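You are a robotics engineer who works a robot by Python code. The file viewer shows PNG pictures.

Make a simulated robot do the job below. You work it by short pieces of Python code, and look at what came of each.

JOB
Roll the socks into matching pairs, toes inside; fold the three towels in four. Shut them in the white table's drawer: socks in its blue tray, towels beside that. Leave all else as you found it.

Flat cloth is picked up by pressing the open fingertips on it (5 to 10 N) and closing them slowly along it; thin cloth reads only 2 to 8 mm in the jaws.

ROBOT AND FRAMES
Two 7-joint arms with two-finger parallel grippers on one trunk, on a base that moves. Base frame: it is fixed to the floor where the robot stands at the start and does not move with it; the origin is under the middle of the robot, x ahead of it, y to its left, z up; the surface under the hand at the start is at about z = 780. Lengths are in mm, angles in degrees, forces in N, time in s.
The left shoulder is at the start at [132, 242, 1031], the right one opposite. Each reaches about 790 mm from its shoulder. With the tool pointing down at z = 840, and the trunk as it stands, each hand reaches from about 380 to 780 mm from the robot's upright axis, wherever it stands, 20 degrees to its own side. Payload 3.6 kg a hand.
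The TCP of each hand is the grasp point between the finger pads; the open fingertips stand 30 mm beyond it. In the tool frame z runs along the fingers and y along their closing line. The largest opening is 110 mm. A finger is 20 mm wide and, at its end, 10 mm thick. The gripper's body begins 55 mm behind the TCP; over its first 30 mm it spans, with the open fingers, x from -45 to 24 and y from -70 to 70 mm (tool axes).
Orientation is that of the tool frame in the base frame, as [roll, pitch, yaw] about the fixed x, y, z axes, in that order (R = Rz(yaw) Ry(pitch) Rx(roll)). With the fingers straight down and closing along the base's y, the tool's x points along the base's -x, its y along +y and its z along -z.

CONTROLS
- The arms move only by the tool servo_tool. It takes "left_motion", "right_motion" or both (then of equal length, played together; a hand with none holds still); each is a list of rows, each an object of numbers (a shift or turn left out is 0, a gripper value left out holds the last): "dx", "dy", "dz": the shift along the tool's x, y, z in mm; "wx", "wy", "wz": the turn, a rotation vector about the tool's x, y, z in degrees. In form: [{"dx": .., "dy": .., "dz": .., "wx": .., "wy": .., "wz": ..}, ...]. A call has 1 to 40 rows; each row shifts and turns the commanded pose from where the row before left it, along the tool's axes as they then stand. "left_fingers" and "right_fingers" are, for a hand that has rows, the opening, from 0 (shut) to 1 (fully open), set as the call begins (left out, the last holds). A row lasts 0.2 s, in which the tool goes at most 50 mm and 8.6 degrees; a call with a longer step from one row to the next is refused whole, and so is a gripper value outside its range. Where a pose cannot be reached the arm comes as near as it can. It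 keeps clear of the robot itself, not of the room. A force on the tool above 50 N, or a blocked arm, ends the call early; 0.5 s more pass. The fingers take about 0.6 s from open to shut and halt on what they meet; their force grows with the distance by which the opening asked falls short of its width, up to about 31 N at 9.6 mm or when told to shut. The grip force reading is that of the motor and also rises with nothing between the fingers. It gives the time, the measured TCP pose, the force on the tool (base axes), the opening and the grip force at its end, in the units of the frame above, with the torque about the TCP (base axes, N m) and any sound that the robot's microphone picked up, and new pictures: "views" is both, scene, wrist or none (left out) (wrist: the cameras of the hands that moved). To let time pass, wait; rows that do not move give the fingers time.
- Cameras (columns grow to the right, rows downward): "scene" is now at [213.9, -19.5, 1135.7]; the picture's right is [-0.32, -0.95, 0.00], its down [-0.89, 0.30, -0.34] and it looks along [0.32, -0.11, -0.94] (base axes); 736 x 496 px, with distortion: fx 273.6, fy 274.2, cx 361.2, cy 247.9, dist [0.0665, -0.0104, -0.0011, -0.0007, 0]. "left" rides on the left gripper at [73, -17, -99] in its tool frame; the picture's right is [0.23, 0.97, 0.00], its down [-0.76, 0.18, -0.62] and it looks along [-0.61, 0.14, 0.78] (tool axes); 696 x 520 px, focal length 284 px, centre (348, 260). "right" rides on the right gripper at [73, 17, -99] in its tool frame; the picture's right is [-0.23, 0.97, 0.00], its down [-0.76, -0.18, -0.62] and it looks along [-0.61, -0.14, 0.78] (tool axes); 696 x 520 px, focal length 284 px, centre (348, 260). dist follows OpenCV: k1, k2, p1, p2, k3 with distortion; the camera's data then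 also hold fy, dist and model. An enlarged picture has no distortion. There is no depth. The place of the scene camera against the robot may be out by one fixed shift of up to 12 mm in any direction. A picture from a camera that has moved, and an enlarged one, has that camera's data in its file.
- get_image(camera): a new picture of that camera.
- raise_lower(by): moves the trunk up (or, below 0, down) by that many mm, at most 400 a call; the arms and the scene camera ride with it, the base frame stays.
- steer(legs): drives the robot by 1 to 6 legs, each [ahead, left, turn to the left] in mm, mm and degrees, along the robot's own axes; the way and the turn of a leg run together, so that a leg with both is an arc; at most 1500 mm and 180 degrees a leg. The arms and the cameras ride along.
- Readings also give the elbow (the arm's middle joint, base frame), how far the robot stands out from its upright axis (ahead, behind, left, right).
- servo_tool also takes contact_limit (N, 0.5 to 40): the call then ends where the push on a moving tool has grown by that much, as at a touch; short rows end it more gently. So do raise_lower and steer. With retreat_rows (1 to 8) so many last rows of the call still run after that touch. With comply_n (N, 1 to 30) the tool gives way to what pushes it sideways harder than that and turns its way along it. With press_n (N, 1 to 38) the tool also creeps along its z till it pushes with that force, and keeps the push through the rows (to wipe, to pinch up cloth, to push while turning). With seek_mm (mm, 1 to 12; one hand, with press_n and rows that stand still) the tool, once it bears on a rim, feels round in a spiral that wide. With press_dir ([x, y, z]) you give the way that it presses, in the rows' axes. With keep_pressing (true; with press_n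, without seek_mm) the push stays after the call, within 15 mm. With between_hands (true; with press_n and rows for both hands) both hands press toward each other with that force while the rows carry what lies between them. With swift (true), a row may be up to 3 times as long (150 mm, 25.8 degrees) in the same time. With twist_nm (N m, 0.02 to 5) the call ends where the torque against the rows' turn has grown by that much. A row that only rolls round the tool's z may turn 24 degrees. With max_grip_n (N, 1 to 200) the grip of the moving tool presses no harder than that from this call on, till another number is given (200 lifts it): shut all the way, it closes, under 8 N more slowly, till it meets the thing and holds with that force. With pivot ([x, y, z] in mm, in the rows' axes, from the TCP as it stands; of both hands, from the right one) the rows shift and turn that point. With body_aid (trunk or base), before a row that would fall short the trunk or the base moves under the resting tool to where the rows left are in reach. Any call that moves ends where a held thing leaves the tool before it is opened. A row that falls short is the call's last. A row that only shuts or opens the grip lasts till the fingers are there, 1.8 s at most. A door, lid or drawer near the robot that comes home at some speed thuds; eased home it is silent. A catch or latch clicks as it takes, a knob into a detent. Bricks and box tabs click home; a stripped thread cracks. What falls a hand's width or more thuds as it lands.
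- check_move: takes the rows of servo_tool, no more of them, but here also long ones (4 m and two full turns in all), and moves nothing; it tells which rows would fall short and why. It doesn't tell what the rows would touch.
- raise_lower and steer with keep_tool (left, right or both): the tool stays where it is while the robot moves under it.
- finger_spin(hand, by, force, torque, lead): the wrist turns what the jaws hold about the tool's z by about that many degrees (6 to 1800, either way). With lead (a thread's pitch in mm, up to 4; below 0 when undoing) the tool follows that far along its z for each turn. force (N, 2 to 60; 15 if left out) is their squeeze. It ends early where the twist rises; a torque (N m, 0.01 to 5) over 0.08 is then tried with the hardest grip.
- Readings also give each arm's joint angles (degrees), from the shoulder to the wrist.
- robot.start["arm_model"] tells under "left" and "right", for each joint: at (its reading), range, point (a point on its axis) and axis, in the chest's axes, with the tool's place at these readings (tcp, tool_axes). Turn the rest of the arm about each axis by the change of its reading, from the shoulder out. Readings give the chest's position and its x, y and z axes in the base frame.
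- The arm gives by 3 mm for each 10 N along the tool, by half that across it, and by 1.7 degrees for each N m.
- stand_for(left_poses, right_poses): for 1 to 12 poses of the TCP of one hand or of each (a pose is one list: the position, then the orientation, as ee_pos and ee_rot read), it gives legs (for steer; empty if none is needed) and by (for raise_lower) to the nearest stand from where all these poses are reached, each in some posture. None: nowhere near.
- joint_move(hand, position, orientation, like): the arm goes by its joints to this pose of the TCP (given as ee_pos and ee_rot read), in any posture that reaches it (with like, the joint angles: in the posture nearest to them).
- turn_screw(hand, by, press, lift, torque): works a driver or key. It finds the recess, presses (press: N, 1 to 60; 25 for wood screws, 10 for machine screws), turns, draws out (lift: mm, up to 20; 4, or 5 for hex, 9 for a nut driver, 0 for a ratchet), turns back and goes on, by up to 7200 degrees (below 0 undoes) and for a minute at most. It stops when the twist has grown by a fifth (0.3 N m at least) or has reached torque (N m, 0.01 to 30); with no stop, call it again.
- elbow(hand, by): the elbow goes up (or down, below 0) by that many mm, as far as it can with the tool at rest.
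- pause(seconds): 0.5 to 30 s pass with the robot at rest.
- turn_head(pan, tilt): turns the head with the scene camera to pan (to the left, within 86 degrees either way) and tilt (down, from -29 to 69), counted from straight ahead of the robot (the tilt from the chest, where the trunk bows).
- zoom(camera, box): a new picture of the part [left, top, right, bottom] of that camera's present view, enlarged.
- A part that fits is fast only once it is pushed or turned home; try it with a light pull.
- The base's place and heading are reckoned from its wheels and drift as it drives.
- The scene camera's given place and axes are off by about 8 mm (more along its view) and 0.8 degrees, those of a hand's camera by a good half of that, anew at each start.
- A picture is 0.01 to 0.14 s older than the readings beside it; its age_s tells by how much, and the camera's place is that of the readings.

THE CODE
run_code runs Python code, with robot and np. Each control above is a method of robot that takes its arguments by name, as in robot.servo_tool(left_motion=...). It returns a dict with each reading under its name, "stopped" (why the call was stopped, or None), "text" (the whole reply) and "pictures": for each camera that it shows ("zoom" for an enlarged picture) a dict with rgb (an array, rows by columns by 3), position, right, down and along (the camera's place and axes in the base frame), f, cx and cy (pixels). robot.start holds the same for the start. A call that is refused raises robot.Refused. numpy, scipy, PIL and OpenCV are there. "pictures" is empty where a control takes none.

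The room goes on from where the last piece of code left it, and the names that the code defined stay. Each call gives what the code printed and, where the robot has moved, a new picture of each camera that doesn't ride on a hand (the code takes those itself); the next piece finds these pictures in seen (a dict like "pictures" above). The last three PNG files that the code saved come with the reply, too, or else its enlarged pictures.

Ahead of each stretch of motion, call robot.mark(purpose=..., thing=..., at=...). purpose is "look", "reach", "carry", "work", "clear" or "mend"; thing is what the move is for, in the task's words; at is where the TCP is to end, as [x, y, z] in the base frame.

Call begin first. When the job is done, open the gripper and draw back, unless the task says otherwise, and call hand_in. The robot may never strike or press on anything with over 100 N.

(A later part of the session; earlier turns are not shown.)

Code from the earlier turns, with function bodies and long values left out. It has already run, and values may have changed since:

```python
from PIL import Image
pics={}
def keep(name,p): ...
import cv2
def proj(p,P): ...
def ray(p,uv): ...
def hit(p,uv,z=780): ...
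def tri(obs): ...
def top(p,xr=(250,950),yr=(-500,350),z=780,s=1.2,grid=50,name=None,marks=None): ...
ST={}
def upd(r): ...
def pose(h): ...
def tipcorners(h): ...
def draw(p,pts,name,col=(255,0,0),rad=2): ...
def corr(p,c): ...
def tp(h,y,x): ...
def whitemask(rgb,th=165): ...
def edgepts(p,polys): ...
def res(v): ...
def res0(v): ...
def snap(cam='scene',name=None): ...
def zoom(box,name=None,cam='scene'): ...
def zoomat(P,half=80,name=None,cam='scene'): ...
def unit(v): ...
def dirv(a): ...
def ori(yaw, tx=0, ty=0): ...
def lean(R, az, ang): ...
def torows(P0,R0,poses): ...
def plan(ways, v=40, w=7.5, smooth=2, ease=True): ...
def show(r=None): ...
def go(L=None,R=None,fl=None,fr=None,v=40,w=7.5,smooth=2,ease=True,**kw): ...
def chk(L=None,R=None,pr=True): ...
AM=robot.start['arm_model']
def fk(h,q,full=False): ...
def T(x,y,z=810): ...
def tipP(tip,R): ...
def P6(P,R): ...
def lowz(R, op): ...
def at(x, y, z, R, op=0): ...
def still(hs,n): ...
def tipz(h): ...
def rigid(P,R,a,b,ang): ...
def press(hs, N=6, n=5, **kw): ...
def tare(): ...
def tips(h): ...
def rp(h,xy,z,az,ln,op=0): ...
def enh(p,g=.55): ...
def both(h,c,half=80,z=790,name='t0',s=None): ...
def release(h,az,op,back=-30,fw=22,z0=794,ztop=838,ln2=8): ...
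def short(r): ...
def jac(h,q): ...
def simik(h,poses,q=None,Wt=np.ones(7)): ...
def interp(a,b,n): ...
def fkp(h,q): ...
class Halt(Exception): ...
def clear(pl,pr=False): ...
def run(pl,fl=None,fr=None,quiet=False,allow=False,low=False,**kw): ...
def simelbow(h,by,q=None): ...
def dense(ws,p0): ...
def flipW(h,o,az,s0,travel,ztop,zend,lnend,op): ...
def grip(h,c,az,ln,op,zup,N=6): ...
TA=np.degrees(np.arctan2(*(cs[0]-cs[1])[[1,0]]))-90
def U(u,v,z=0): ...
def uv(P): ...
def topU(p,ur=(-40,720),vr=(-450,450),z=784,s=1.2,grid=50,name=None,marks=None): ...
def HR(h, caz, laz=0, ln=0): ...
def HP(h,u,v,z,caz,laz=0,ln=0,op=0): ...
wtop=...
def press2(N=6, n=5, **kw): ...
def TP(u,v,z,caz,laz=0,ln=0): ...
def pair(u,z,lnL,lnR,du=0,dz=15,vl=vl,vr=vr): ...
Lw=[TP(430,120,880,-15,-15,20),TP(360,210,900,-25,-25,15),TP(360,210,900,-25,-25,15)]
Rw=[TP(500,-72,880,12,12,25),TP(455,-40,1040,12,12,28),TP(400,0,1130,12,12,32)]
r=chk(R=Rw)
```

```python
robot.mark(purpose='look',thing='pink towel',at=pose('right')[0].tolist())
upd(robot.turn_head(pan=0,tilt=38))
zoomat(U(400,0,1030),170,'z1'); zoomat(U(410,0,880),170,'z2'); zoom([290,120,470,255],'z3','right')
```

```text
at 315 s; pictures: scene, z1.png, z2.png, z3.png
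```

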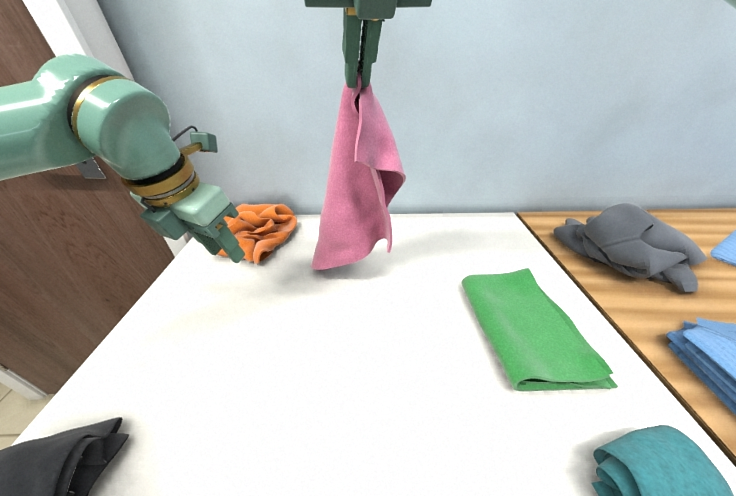

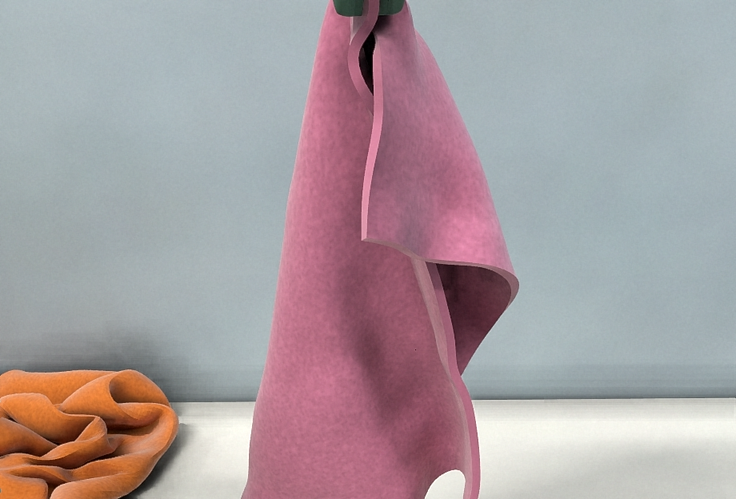

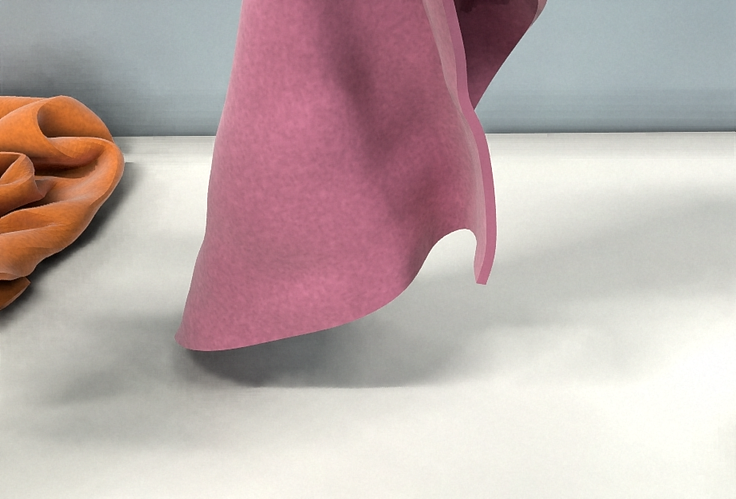

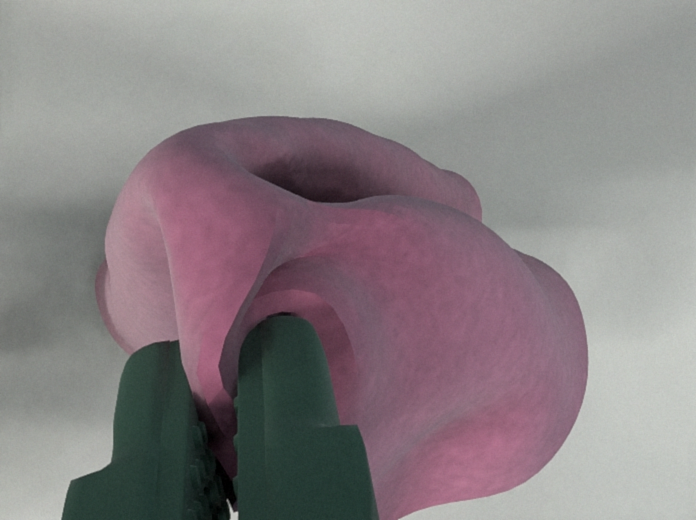

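```python
S=pics['z1']; k0=hit(S,[(363,238)],1030); print(uv(k0), uv(hit(S,[(363,238)],1020)),uv(hit(S,[(363,238)],1040)))
Lw=[TP(340,190,960,-55,-55,45),TP(335,95,1035,-70,-70,80)]
r=chk(L=Lw+[TP(378,-15,1040,-70,-70,85),TP(378,-15,1040,-88,-88,88)])
if 'every row' in r['text']:
    robot.mark(purpose='reach',thing='pink towel',at=Lw[-1][0].tolist())
    go(L=Lw,fl=40,v=35)
    snap('left','l'); zoomat(U(380,0,1030),130,'z1')
```

```text
[ 410.72271892    2.78882073 1030.        ] [ 436.96769821    3.53337301 1020.        ] [ 384.47773964    2.04426845 1040.        ]
every row is in reach
  L [ 667.9  -11.  1040. ] err [ 0.   0.7 -0.2] 0.4 F [0.2, -1.0, -2.0] open 39.8 g 0.0 q [88, 60, -57, 112, -66, 41, -47] elb 983.9
at 318 s; pictures: scene, l.png, z1.png
```

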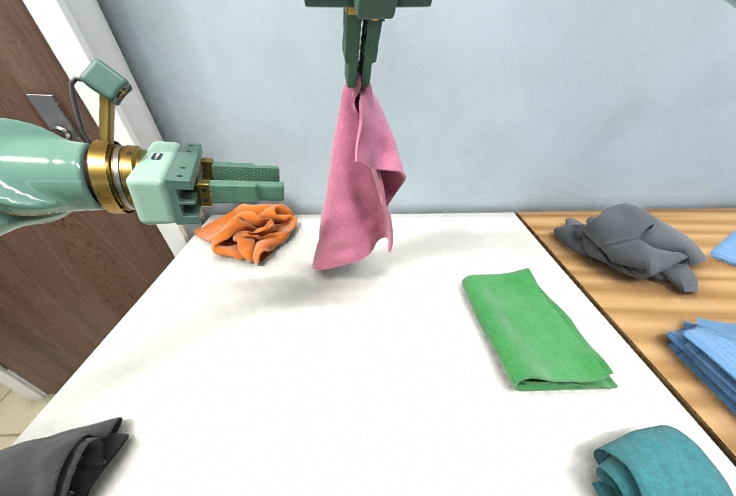

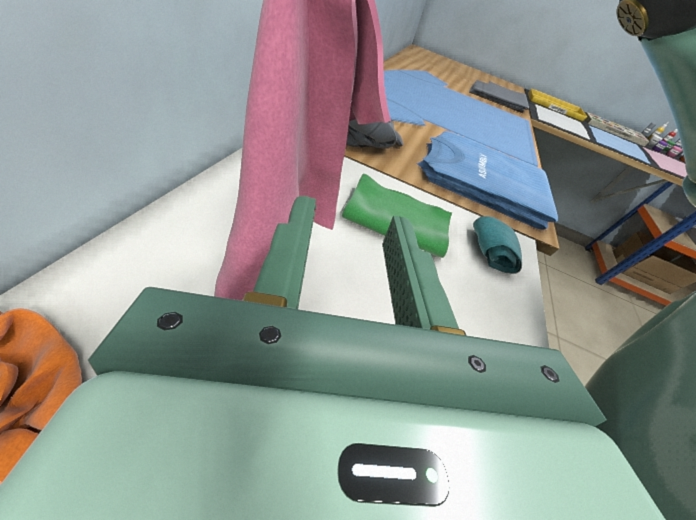

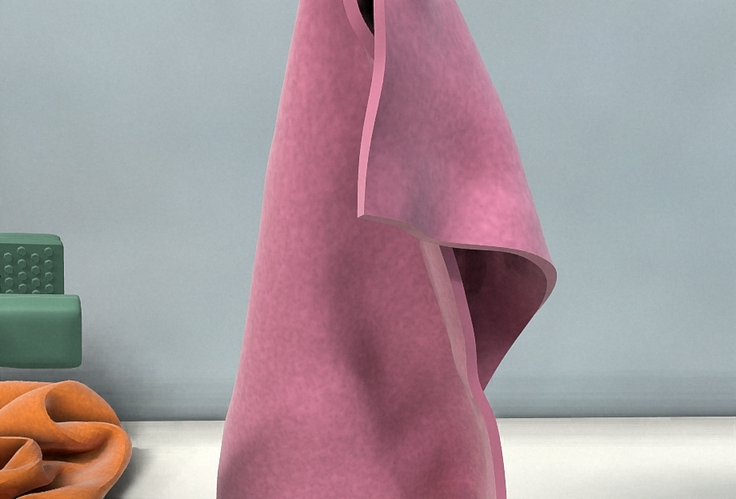

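```python
zl=zoom([250,0,470,165],'l','left'); S=pics['z1']
P=snap('left')
for a,b in[((359,216),(387,122)),((373,20),(372,0))]:
    X,e=tri([(S,a),(P,b)]); print(uv(X).round(0),e)
X,e=tri([(snap(),(390,251)),(P,(334,228))]); print('Kb',uv(X).round(0),e)
```

```text
[ 347.    2. 1053.] [array([-0.7,  2.2]), array([ 0.1, -1. ])]
[ 378.   -3. 1107.] [array([  0.1, -12.4]), array([-0.6,  7.8])]
Kb [377. -51. 890.] [array([-0.1,  0.1]), array([ 0. , -0.1])]
at 318 s; pictures: l.png
```

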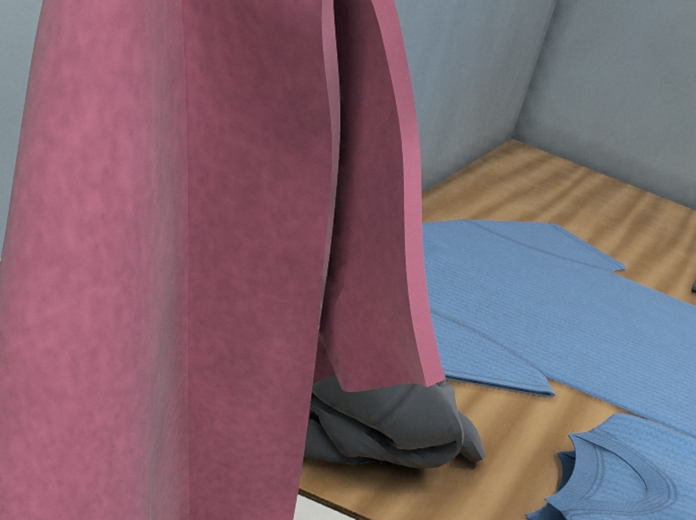

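```python
show()
```

```text
L [667.9, -11.0, 1040.0] [179.8, -80.2, -79.4] F [0.2, -1.0, -2.0] open 39.8 g 0.0 q [88, 60, -57, 112, -66, 41, -47]
R [706.9, -146.1, 1155.6] [-179.9, -31.8, 2.6] F [0.8, 0.9, 0.9] open 4.5 g 30.2 q [136, 4, -75, 63, -136, 118, 8]
at 318 s; pictures: none, as the robot has not moved
```

```python
ps=snap('scene','pk_s'); pl_=snap('left','pk_l'); pr_=snap('right','pk_r')
```

```text
at 318 s; pictures: pk_s.png, pk_l.png, pk_r.png
```

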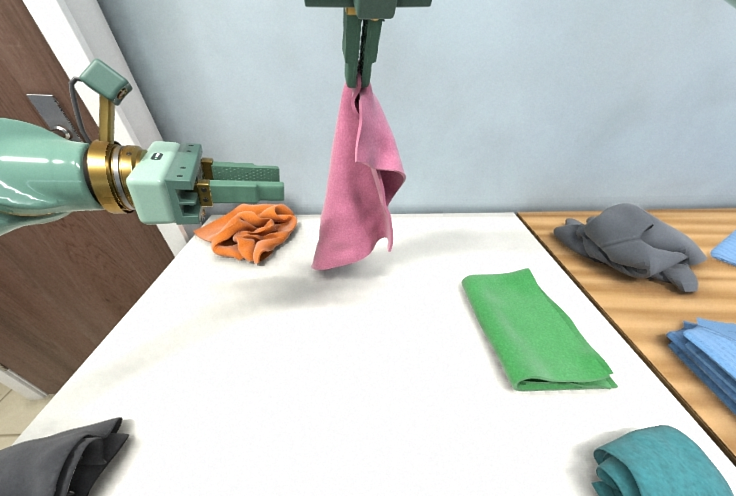

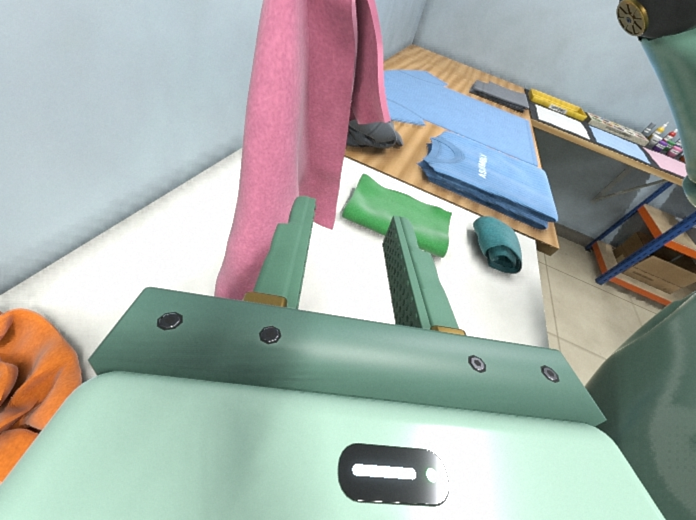

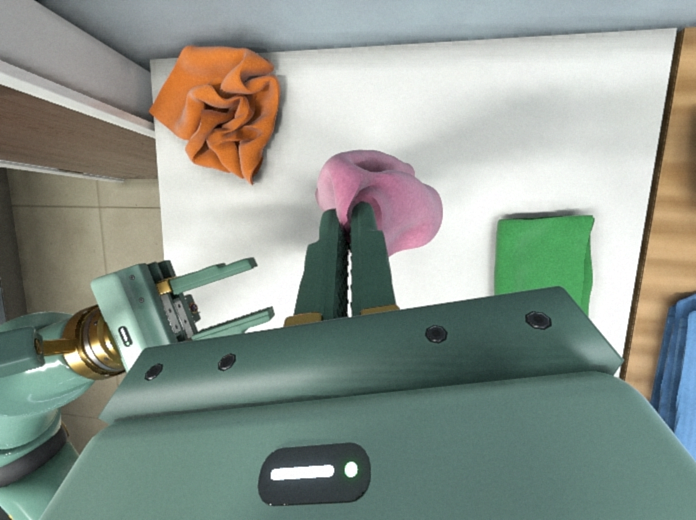

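```python
a=zoom([270,50,470,200],'za','scene'); b=zoom([230,0,470,180],'zb','left')
Ka=U(347,2,1053)
print(proj(a,Ka),proj(b,Ka))
c=zoom([270,150,470,300],'zc','scene')
print(a['rgb'].shape,b['rgb'].shape)
```

```text
[318.03023533 370.18881946] [455.76491607 351.41316354]
(499, 736, 3) (520, 696, 3)
at 318 s; pictures: za.png, zb.png, zc.png
```

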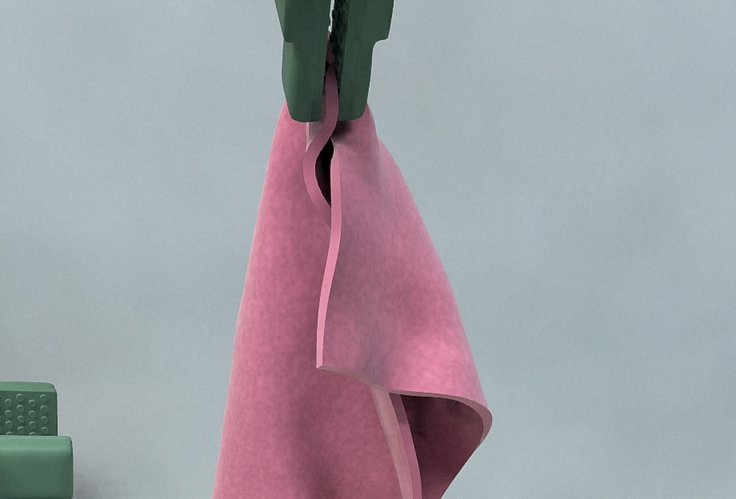

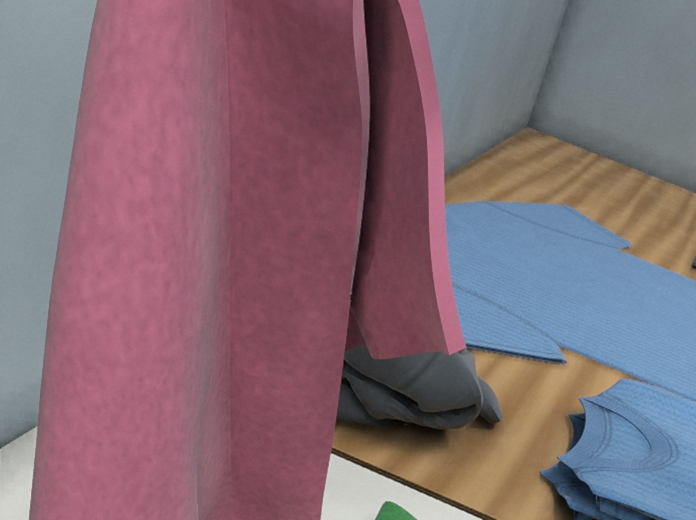

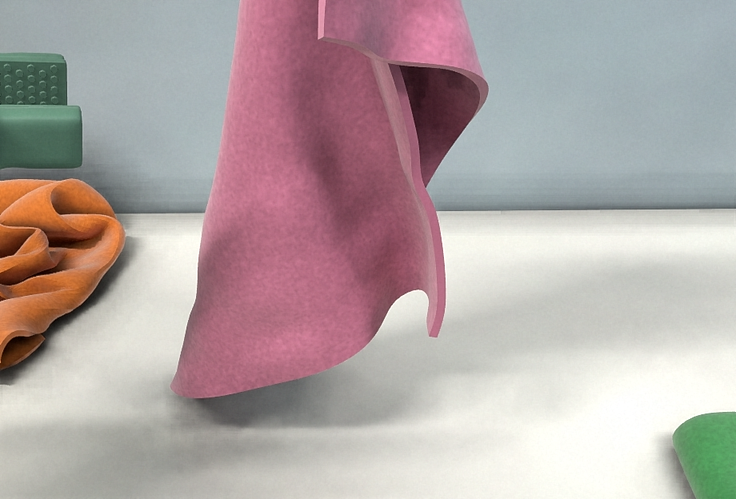

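```python
d=np.array([np.cos(np.radians(-78)),np.sin(np.radians(-78))])
tgt=np.array([355,-23.]); pre=tgt-45*d
W=[TP(pre[0],pre[1],1068,-78,-78,84)]
chk(L=W+[TP(tgt[0],tgt[1],1066,-78,-78,84)])
robot.mark(purpose='reach',thing='pink towel',at=[float(x) for x in TP(tgt[0],tgt[1],1066,-78,-78,84)[0]])
go(L=W,fl=30,v=25)
b=zoom([230,60,500,262],'zb','left'); a=zoom([270,50,470,200],'za','scene')
```

```text
every row is in reach
  L [ 669.9  -85.8 1070.7] err [-0.6 -0.2 -0.4] 0.2 F [0.6, -0.9, -1.8] open 30.1 g 0.0 q [94, 45, -59, 104, -65, 43, -49] elb 985.2
at 320 s; pictures: scene, zb.png, za.png
```

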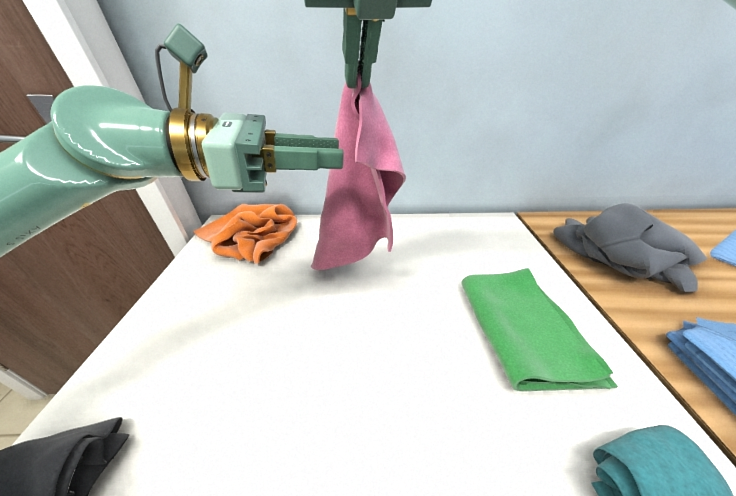

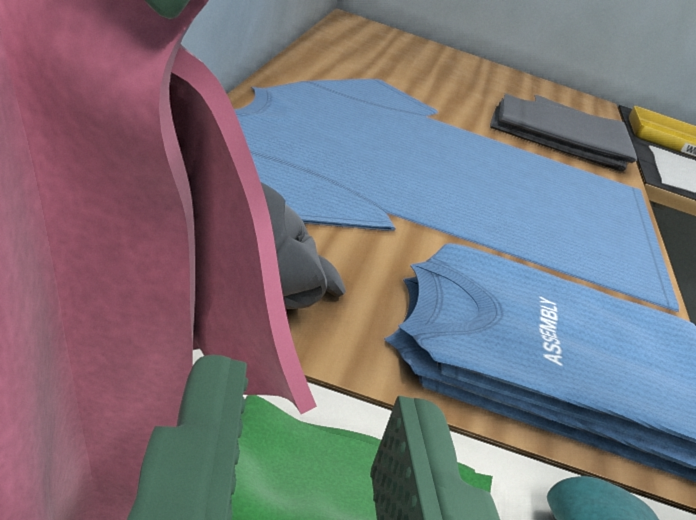

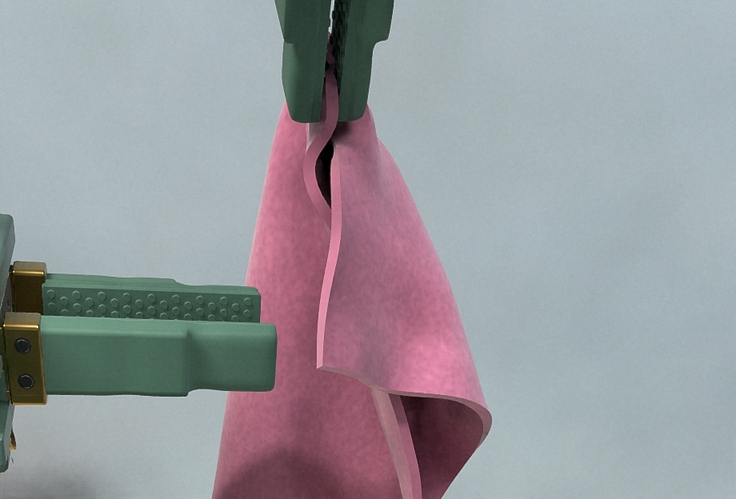

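```python
X,e=tri([(pics['za'],(320,367)),(pics['zb'],(308,410))]); print(uv(X),X[2],e)
P,R=pose('left'); print('tool coords',R.inv().apply(X-P))
# short edge points
for pa in [(350,376),(385,390)]:
    best=None
    for t in np.linspace(0,1,41):
        pb=np.array([302,413])*(1-t)+np.array([245,393])*t
        X_,e_=tri([(pics['za'],pa),(pics['zb'],pb)]); er=np.abs(e_).sum()
        if best is None or er<best[0]: best=(er,uv(X_),X_[2],t,R.inv().apply(X_-P))
    print(best)
for pa in [(324,330),(330,270),(335,210)]:
    best=None
    cur=np.array([(308,410),(290,360),(275,300),(263,220),(235,130),(195,65)],float)
    for t in np.linspace(0,5,101):
        pb=[np.interp(t,range(6),cur[:,k]) for k in range(2)]
        X_,e_=tri([(pics['za'],pa),(pics['zb'],pb)]); er=np.abs(e_).sum()
        if best is None or er<best[0]: best=(er,uv(X_),X_[2],t,R.inv().apply(X_-P))
    print(best)
```

```text
[ 346.43013465    1.30554337 1054.19264462] 1054.1926446246782 [array([-0.4,  0.8]), array([ 0. , -1.4])]
tool coords [-11.1006352    2.67286269  50.65041071]
(np.float64(0.2), array([ 362.51451128,   -9.48845432, 1044.79598291]), np.float64(1044.7959829120903), np.float64(0.925), array([-18.95083047, -10.83256212,  65.46569822]))
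(np.float64(8.2), array([ 365.96843102,  -22.20804295, 1036.86030698]), np.float64(1036.860306980905), np.float64(1.0), array([-25.41941746, -11.58284893,  79.40438184]))
(np.float64(0.1), array([ 3.54020953e+02, -3.81746105e-01,  1.06490756e+03]), np.float64(1064.9075631221426), np.float64(1.05), array([-0.10489512, -4.41244371, 52.69224447]))
(np.float64(1.1), array([ 363.03450495,   -2.73035355, 1082.74128366]), np.float64(1082.741283657282), np.float64(2.4000000000000004), array([ 18.06889423, -12.75741695,  54.90051553]))
(np.float64(0.9), array([ 371.9707706 ,   -4.61829283, 1100.0134735 ]), np.float64(1100.0134734966305), np.float64(3.5500000000000003), array([ 35.63402357, -21.12151323,  56.70546001]))
at 320 s; pictures: none, as the robot has not moved
```

```python
P,R=pose('left')
go(L=[(P+R.apply([-3,-3,22]),R),(P+R.apply([-5,-4,47]),R)],v=16)
run(still(['left'],2),fl=0,max_grip_n=25)
b=zoom([230,60,500,262],'zb','left'); a=zoom([270,50,470,200],'za','scene')
```

```text
L [ 675.9 -132.4 1061.4] err [-0.1 -0.6  0.7] 0.1 F [0.4, -0.7, -1.7] open 30.1 g 0.0 q [95, 38, -62, 100, -69, 39, -46] elb 984.2
  L [ 676.5 -131.5 1061.2] err [ 0.6  0.9 -0.2] 0.3 F [1.3, -0.7, -1.0] open 2.6 g 30.7 q [95, 38, -62, 100, -69, 39, -46] elb 982.9
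at 323 s; pictures: scene, zb.png, za.png
```

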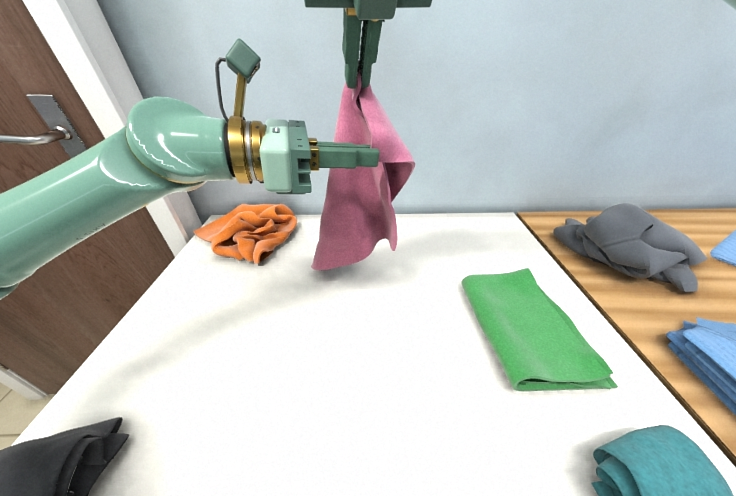

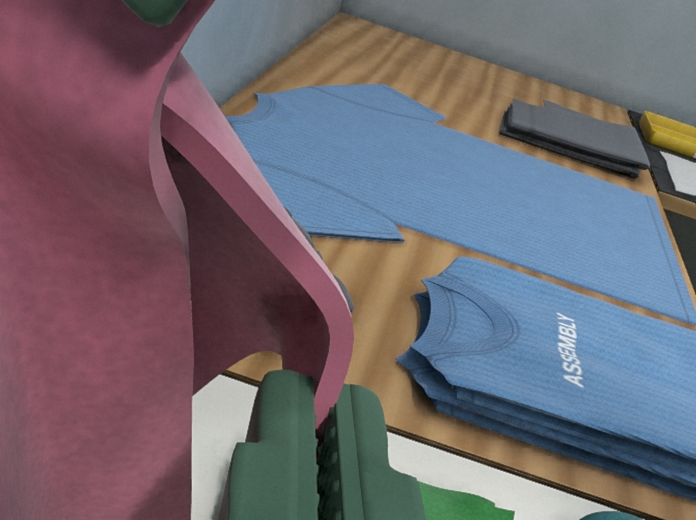

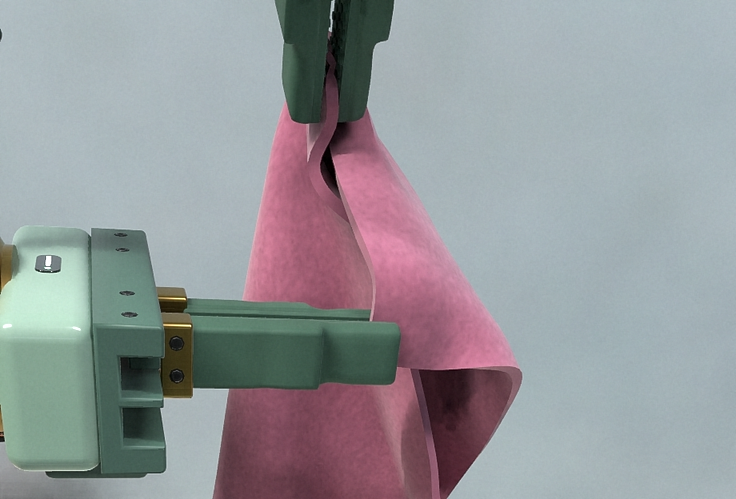

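```python
print(uv(tips('left')),uv(tips('right')))
WL=[TP(345,0,1075,-78,-78,84),TP(335,30,1160,-80,-80,70),TP(310,20,1300,-80,-80,52)]
WR=[TP(395,-50,1150,12,12,32),TP(350,-170,1100,35,35,42),TP(290,-170,960,75,75,60)]
pl=plan({'left':WL,'right':WR},40)
print(len(pl['left']),clear(pl,True))
r=chk(L=pl['left'],R=pl['right'])
```

```text
[ 359.01049836  -23.25964909 1058.06445177] [ 4.00552331e+02 -4.66389060e-01  1.12980326e+03]
  sim left elbow min 985 wrist min 1087 err 0.0 q [149, 20, -76, 51, -77, 106, -59]
  sim right elbow min 962 wrist min 1070 err 0.0 q [75, 63, -41, 116, -85, 71, -52]
12 True
every row is in reach
at 323 s; pictures: scene
```

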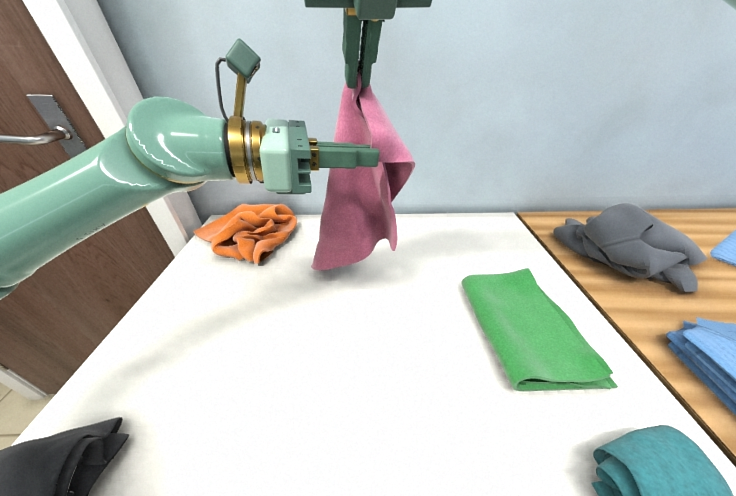

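```python
robot.mark(purpose='clear',thing='pink towel',at=[float(x) for x in WR[-1][0]])
run(still(['right'],2),fr=34,quiet=True)
p=snap('scene','s0')
robot.mark(purpose='work',thing='pink towel',at=[float(x) for x in WL[-1][0]])
go(L=WL,R=WR,v=36)
upd(robot.pause(seconds=1.0))
pr_=snap('right','pk_r')
```

```text
L [ 636.5  -86.5 1318.6] err [0.2 0.5 0.1] 0.3 F [-0.3, 0.2, -3.3] open 2.6 g 31.0 q [148, 20, -75, 51, -79, 107, -59] elb 1229.9
  R [ 575.4 -319.6  974.2] err [ 0.  -1.  -0.8] 0.4 F [1.0, 1.3, 0.8] open 33.4 g 0.1 q [73, 63, -39, 116, -86, 71, -52] elb 956.9
at 329 s; pictures: scene, s0.png, pk_r.png
```

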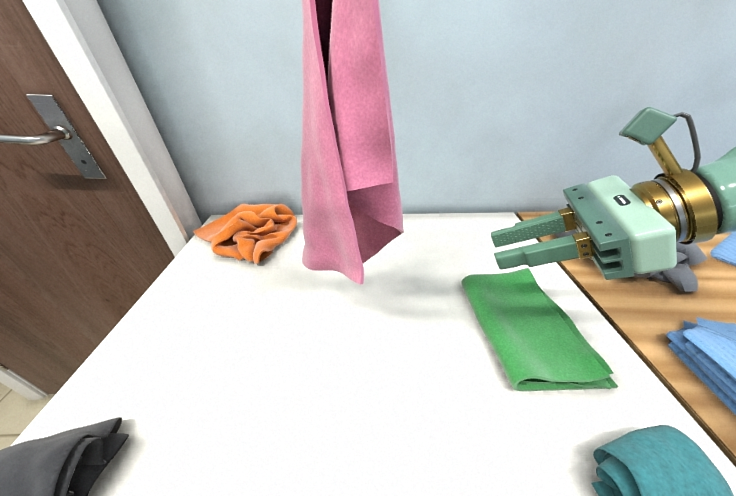

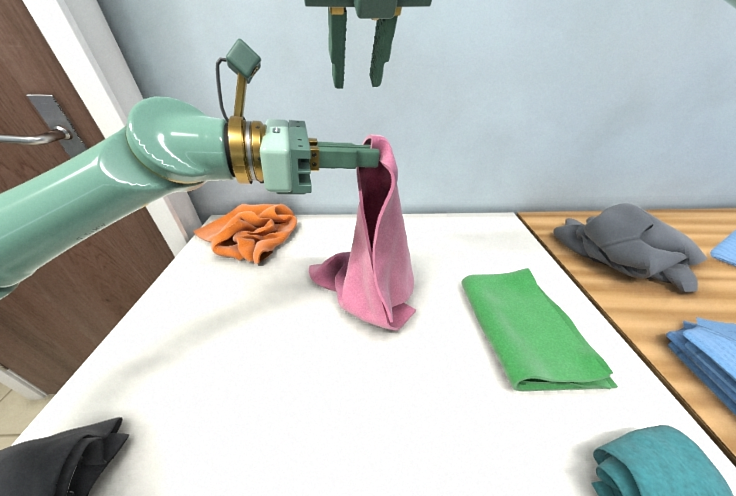

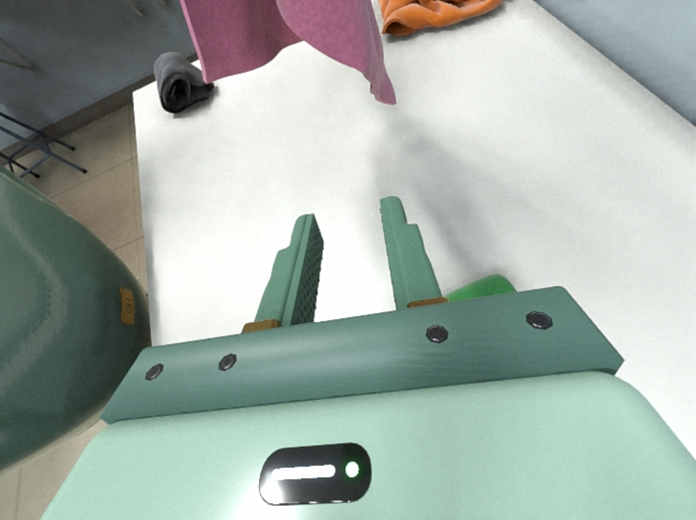

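```python
a=zoom([240,130,480,292],'za','scene'); b=zoom([160,0,420,194],'zb','right'); c=snap('left','pk_l')
```

```text
at 332 s; pictures: za.png, zb.png, pk_l.png
```

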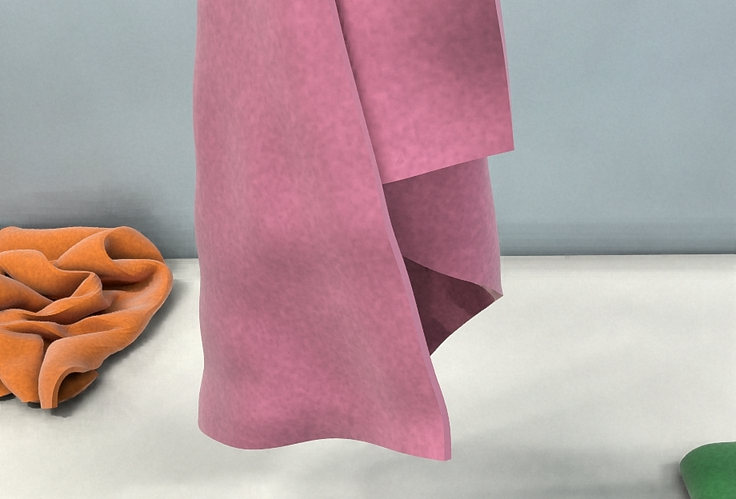

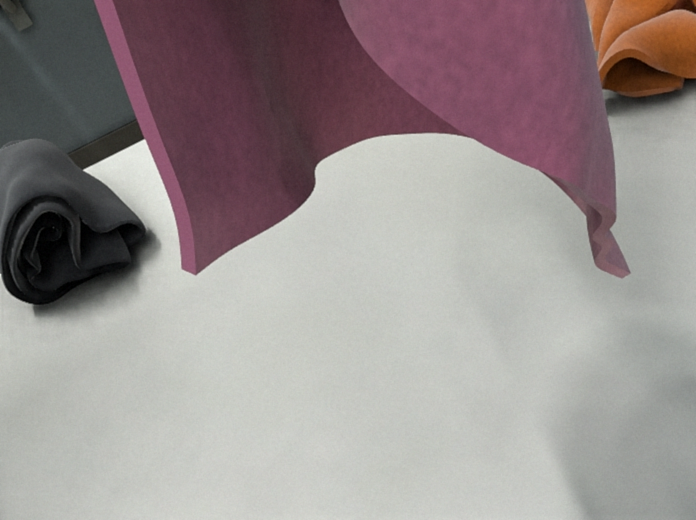

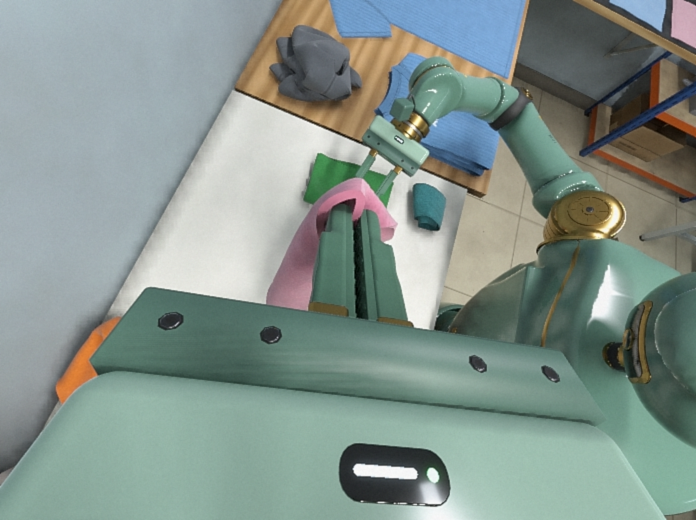

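```python
def match(pA,pa,pB,cur):
    cur=np.array(cur,float); n=len(cur); best=None
    for t in np.linspace(0,n-1,30*n):
        pb=[np.interp(t,range(n),cur[:,k]) for k in range(2)]
        X_,e_=tri([(pA,pa),(pB,pb)]); er=np.abs(e_).sum()
        if best is None or er<best[0]: best=(round(er,1),np.round(uv(X_),1),round(t,2))
    return best
X,e=tri([(pics['za'],(448,460)),(pics['zb'],(189,272))]); print('Kb',uv(X),e)
X2,e=tri([(pics['za'],(503,295)),(pics['zb'],(626,276))]); print('Kc',uv(X2),e)
for pa in [(446,415),(432,365),(415,300)]: print('long',match(pics['za'],pa,pics['zb'],[(189,272),(184,215),(165,160),(138,85),(106,0)]))
for pa in [(415,456),(380,447),(340,438),(290,445)]: print('short',match(pics['za'],pa,pics['zb'],[(196,273),(240,240),(290,216),(313,192),(316,165),(360,140),(420,132)]))
print(uv(tips('left')))
print('Kd at 270 from tips', [np.round(uv(np.array(pics['za']['position'])+ray(pics['za'],(513,150))[0]*t)) for t in (400,420,440,460)])
```

```text
Kb [246.512627   -32.0496439  956.22798119] [array([-3.3, -5.8]), array([-1.1,  9.6])]
Kc [362.83695688 -72.44462812 939.6319601 ] [array([ 7.8, 16.2]), array([  9.2, -36.3])]
long (np.float64(0.6), array([253.9, -32.5, 969. ]), np.float64(0.75))
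long (np.float64(0.3), array([259.5, -27. , 988.3]), np.float64(2.36))
long (np.float64(9.4), array([ 264.9,  -20.8, 1011.8]), np.float64(4.0))
short (np.float64(0.3), array([250.8, -21.3, 951.2]), np.float64(0.17))
short (np.float64(0.4), array([261.8,  -8. , 945.3]), np.float64(0.95))
short (np.float64(0.5), array([278.1,   8.7, 935. ]), np.float64(1.95))
short (np.float64(0.3), array([285.4,  30.9, 924. ]), np.float64(2.64))
[ 310.22324343   20.35371266 1299.97147207]
Kd at 270 from tips [array([ 380.,  -69., 1016.]), array([ 398.,  -72., 1008.]), array([ 416.,  -75., 1000.]), array([434., -78., 992.])]
at 332 s; pictures: none, as the robot has not moved
```

```python
def tdir(az,ln): return np.array([np.cos(np.radians(az))*np.sin(np.radians(ln)),np.sin(np.radians(az))*np.sin(np.radians(ln)),-np.cos(np.radians(ln))])
for az,ln in [(55,68),(60,60),(65,55)]:
    tg=np.array([261,-13,957.]); pre=tg-45*tdir(az,ln)
    W=[TP(*(pre-45*tdir(az+20,ln)),az,az,ln),TP(*pre,az,az,ln),TP(*tg,az,az,ln)]
    pl=plan({'right':W},30); print(az,ln,clear(pl,True)); chk(R=pl['right'])
print(AM['right']['range'])
```

```text
sim right elbow min 918 wrist min 1039 err 7.8 q [78, 42, -55, 139, -152, 68, 18]
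55 68 True
right hand would fall short: row 5 (row 5: joint 4 at its end (1 is at the shoulder); short by 24.0 mm and 2.0 degrees; another posture of the arm reaches the last pose; with body_aid the robot looks for a place from which the rows are in reach)
  sim right elbow min 948 wrist min 1067 err 0.0 q [86, 41, -57, 134, -137, 71, 9]
60 60 True
every row is in reach
  sim right elbow min 959 wrist min 1077 err 0.0 q [89, 40, -57, 129, -128, 74, 0]
65 55 True
every row is in reach
[[-66.0, 170.0], [-23.0, 147.0], [-147.0, 147.0], [2.0, 144.0], [-164.0, 164.0], [-164.0, 164.0], [-172.0, 172.0]]
at 333 s; pictures: scene
```

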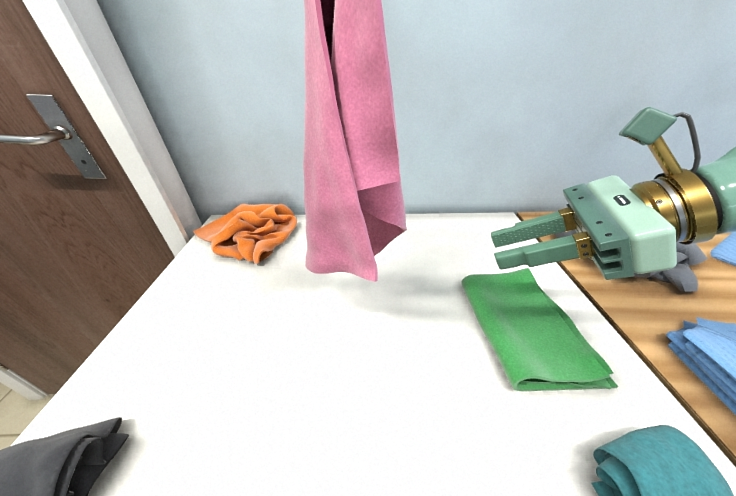

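```python
def pinkmask(p):
    hsv=cv2.cvtColor(p['rgb'],cv2.COLOR_RGB2HSV).astype(int)
    return (hsv[...,0]>155)&(hsv[...,0]<176)&(hsv[...,1]>60)
import time
for i in range(10):
    upd(robot.pause(seconds=0.5))
    p=snap('scene'); m=pinkmask(p); m[:,:290]=0; m[:,430:]=0; m=cv2.morphologyEx(m.astype(np.uint8),cv2.MORPH_OPEN,np.ones((2,2),np.uint8)); ys,xs=np.nonzero(m); k=ys>=ys.max()-1
    print(ST['t'] if 't' in ST else '',ys.max(),xs[k].mean().round(1),xs.min(),xs.max())
```

```text
333.6 279 377.3 305 401
334.3 278 378.7 303 403
334.9 279 378.9 305 403
335.6 279 372.8 304 399
336.1 279 378.2 304 402
336.9 278 378.9 304 404
337.6 279 375.9 304 401
338.2 279 374.6 305 402
338.8 278 376.4 304 402
339.4 278 378.6 304 403
at 339 s; pictures: scene
```

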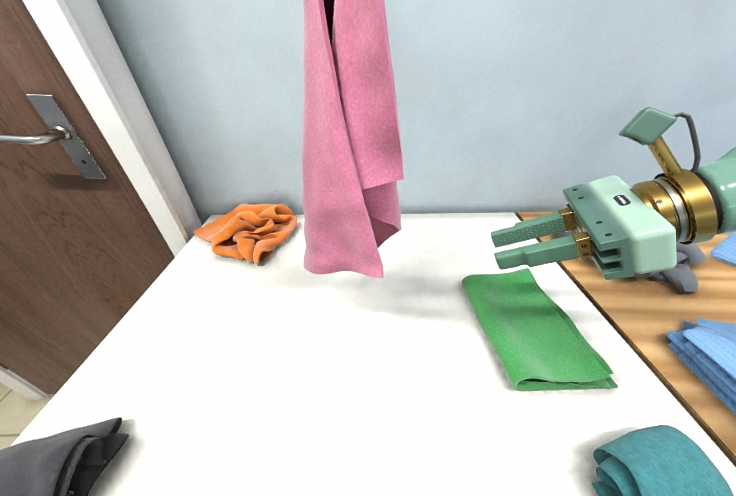

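```python
a=zoom([240,130,480,292],'za','scene'); b=zoom([160,0,420,194],'zb','right')
```

```text
at 339 s; pictures: za.png, zb.png
```

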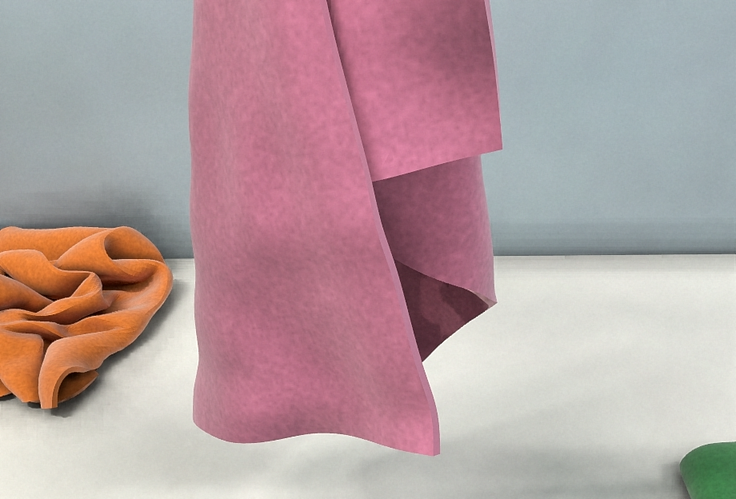

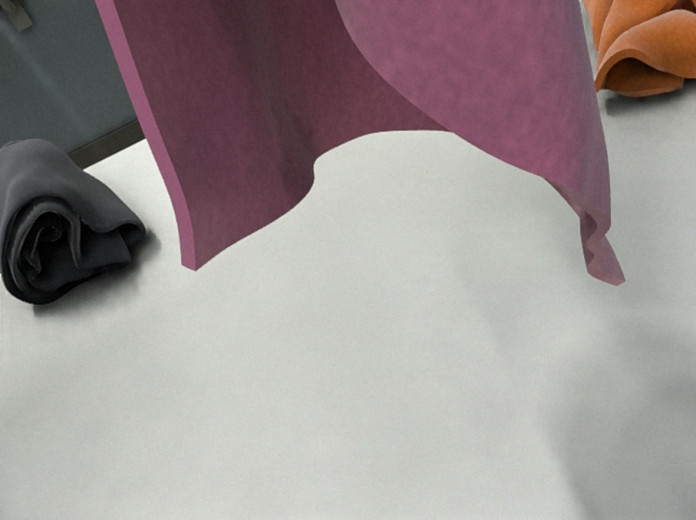

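```python
X,e=tri([(pics['za'],(437,455)),(pics['zb'],(189,268))]); print('Kb',uv(X),e)
az,ln=58,61
tg=np.array([261,-10,957.]); pre=tg-48*tdir(az,ln)
W=[TP(*(pre-40*tdir(az+25,ln)),az+4,az+4,ln),TP(*pre,az,az,ln)]
robot.mark(purpose='reach',thing='pink towel',at=[float(x) for x in TP(*tg,az,az,ln)[0]])
go(R=W,fr=36,v=30)
a=zoom([280,180,460,302],'za','scene'); b=zoom([210,60,480,262],'zb','right')
```

```text
Kb [247.51926936 -28.66852085 956.26571173] [array([-1.5, -2.7]), array([-0.5,  4.5])]
  R [ 537.5 -183.1  994.7] err [-0.8  0.5 -0.1] 0.2 F [0.9, 0.9, 1.0] open 35.8 g 0.0 q [86, 47, -51, 141, -134, 74, 12] elb 959.1
at 342 s; pictures: scene, za.png, zb.png
```

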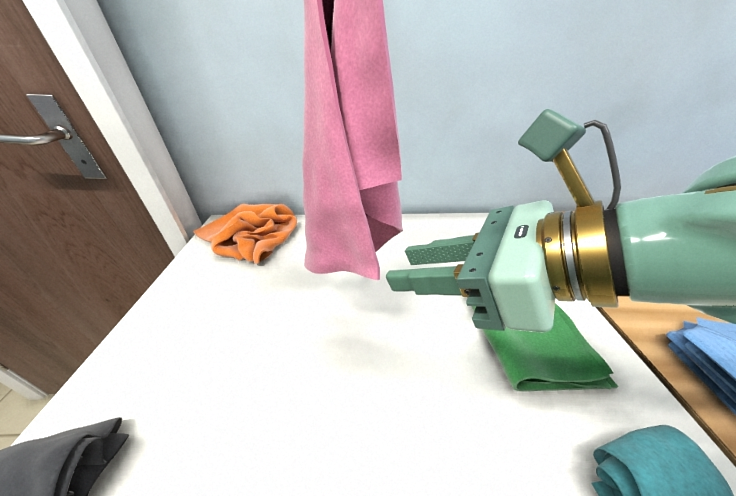

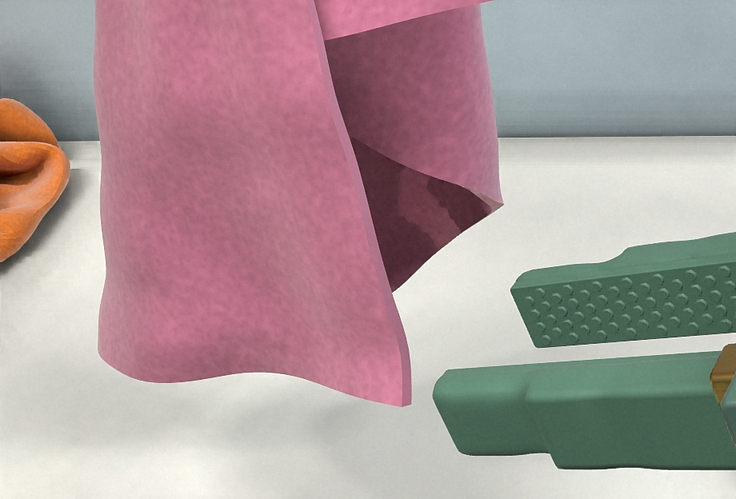

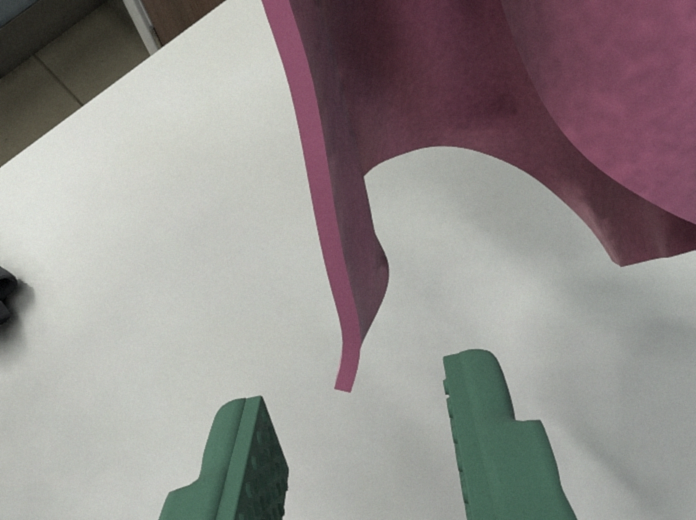

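```python
X,e=tri([(pics['za'],(407,405)),(pics['zb'],(343,391))]); P,R=pose('right'); t=R.inv().apply(X-P); print('Kb',uv(X),e,t)
dz=float(np.clip(t[2]-30+22,35,55)); dx=float(np.clip(t[0]+8,-8,8)); dy=float(np.clip(t[1]+1,-6,6))
go(R=[(P+R.apply([dx*.8,dy*.8,dz/2]),R),(P+R.apply([dx,dy,dz]),R)],v=18)
run(still(['right'],2),fr=0,max_grip_n=25)
a=zoom([280,180,460,302],'za','scene'); b=zoom([210,60,480,262],'zb','right')
```

```text
Kb [241.71419465 -24.14840351 960.89977686] [array([-4.2, -5.1]), array([0.4, 7.4])] [-7.17390529 -7.75579033 56.77648099]
  R [ 561.3 -146.   971.5] err [ 0.   0.7 -0.3] 0.2 F [0.9, 0.8, 0.9] open 35.8 g 0.1 q [85, 39, -57, 136, -143, 74, 13] elb 942.8
  R [ 561.4 -146.2  970.9] err [ 0.1 -0.2 -0.6] 0.2 F [0.9, 1.0, 0.9] open 2.9 g 30.9 q [85, 39, -57, 136, -143, 74, 13] elb 942.8
at 344 s; pictures: scene, za.png, zb.png
```

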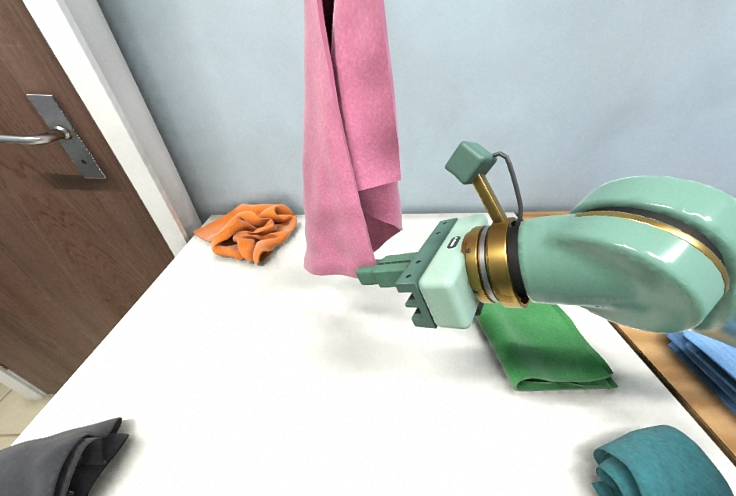

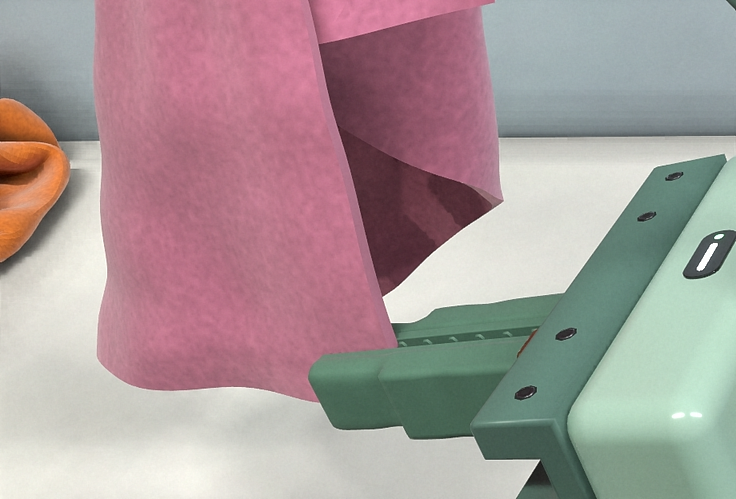

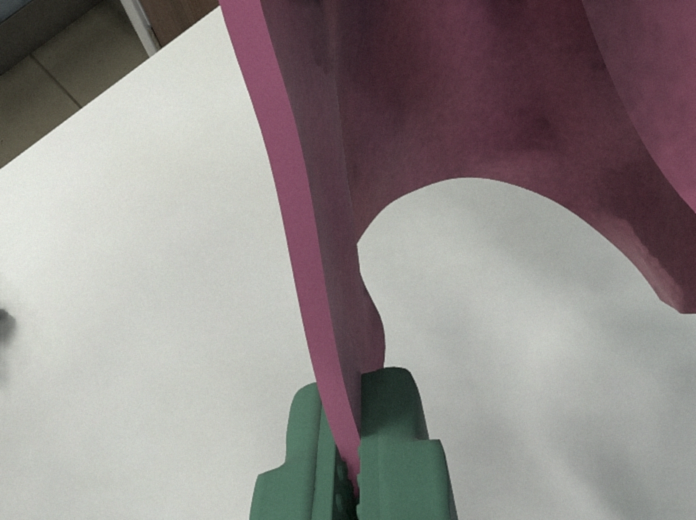

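```python
def FP(h,u,v,z,fw=0,inw=15):
    # flat corner grip: closing along u, camera inward; leaning inward by inw, then forward by fw
    s=-90 if h=='left' else 90
    R=lean(HR(h,s,s,inw),TA,fw); return (tipP(U(u,v,z),R),R)
def FF(u,z,fw,w=372,vc=48,inw=15,du=0,dz=0): return FP('left',u+du/2,vc+w/2,z+dz/2,fw,inw),FP('right',u-du/2,vc-w/2,z-dz/2,fw,inw)
def ways(seq): return dict(L=[s[0] for s in seq],R=[s[1] for s in seq])
def test(seq,v=35):
    w=ways(seq); pl=plan({'left':w['L'],'right':w['R']},v); ok=clear(pl,True)
    k=max(1,int(np.ceil(len(pl['left'])/40))); chk(L=pl['left'][k-1::k],R=pl['right'][k-1::k]); return pl
seq=[FF(235,1090,10,w=355),FF(200,1050,10),FF(260,1010,5),FF(365,930,0),FF(300,890,15),FF(215,805,25)]
pl=test(seq)
for h in pl: print(h,[np.round(x[0]).astype(int).tolist() for x in simik(h,pl[h])][::3])
print([round(np.linalg.norm(tipP(a[0],a[1])+a[1].apply([0,0,60])-tipP(b[0],b[1])-b[1].apply([0,0,60]))) for a,b in zip(pl['left'],pl['right'])])
```

```text
sim left elbow min 1031 wrist min 998 err 0.0 q [114, 80, -105, 143, -132, 70, -44]
  sim right elbow min 957 wrist min 998 err 0.0 q [99, 53, -88, 143, -150, 91, -27]
every row is in reach
left [[148, 22, -76, 55, -79, 107, -60], [148, 37, -81, 77, -84, 112, -65], [149, 49, -88, 94, -91, 117, -72], [149, 62, -92, 113, -96, 117, -73], [140, 57, -97, 104, -98, 111, -77], [130, 48, -101, 86, -98, 105, -85], [125, 64, -98, 117, -108, 85, -64], [116, 78, -103, 140, -127, 72, -47]]
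right [[88, 40, -57, 135, -138, 76, 9], [107, 42, -58, 125, -116, 91, -15], [125, 41, -65, 112, -107, 111, -42], [132, 42, -70, 113, -106, 120, -54], [124, 41, -76, 104, -108, 116, -60], [118, 34, -82, 87, -110, 111, -71], [109, 46, -80, 117, -123, 96, -49], [100, 52, -86, 140, -144, 91, -30]]
[330, 297, 273, 258, 257, 268, 291, 323, 352, 366, 371, 372, 372, 372, 372, 372, 372, 372, 372, 372, 372, 372, 372]
at 344 s; pictures: scene
```

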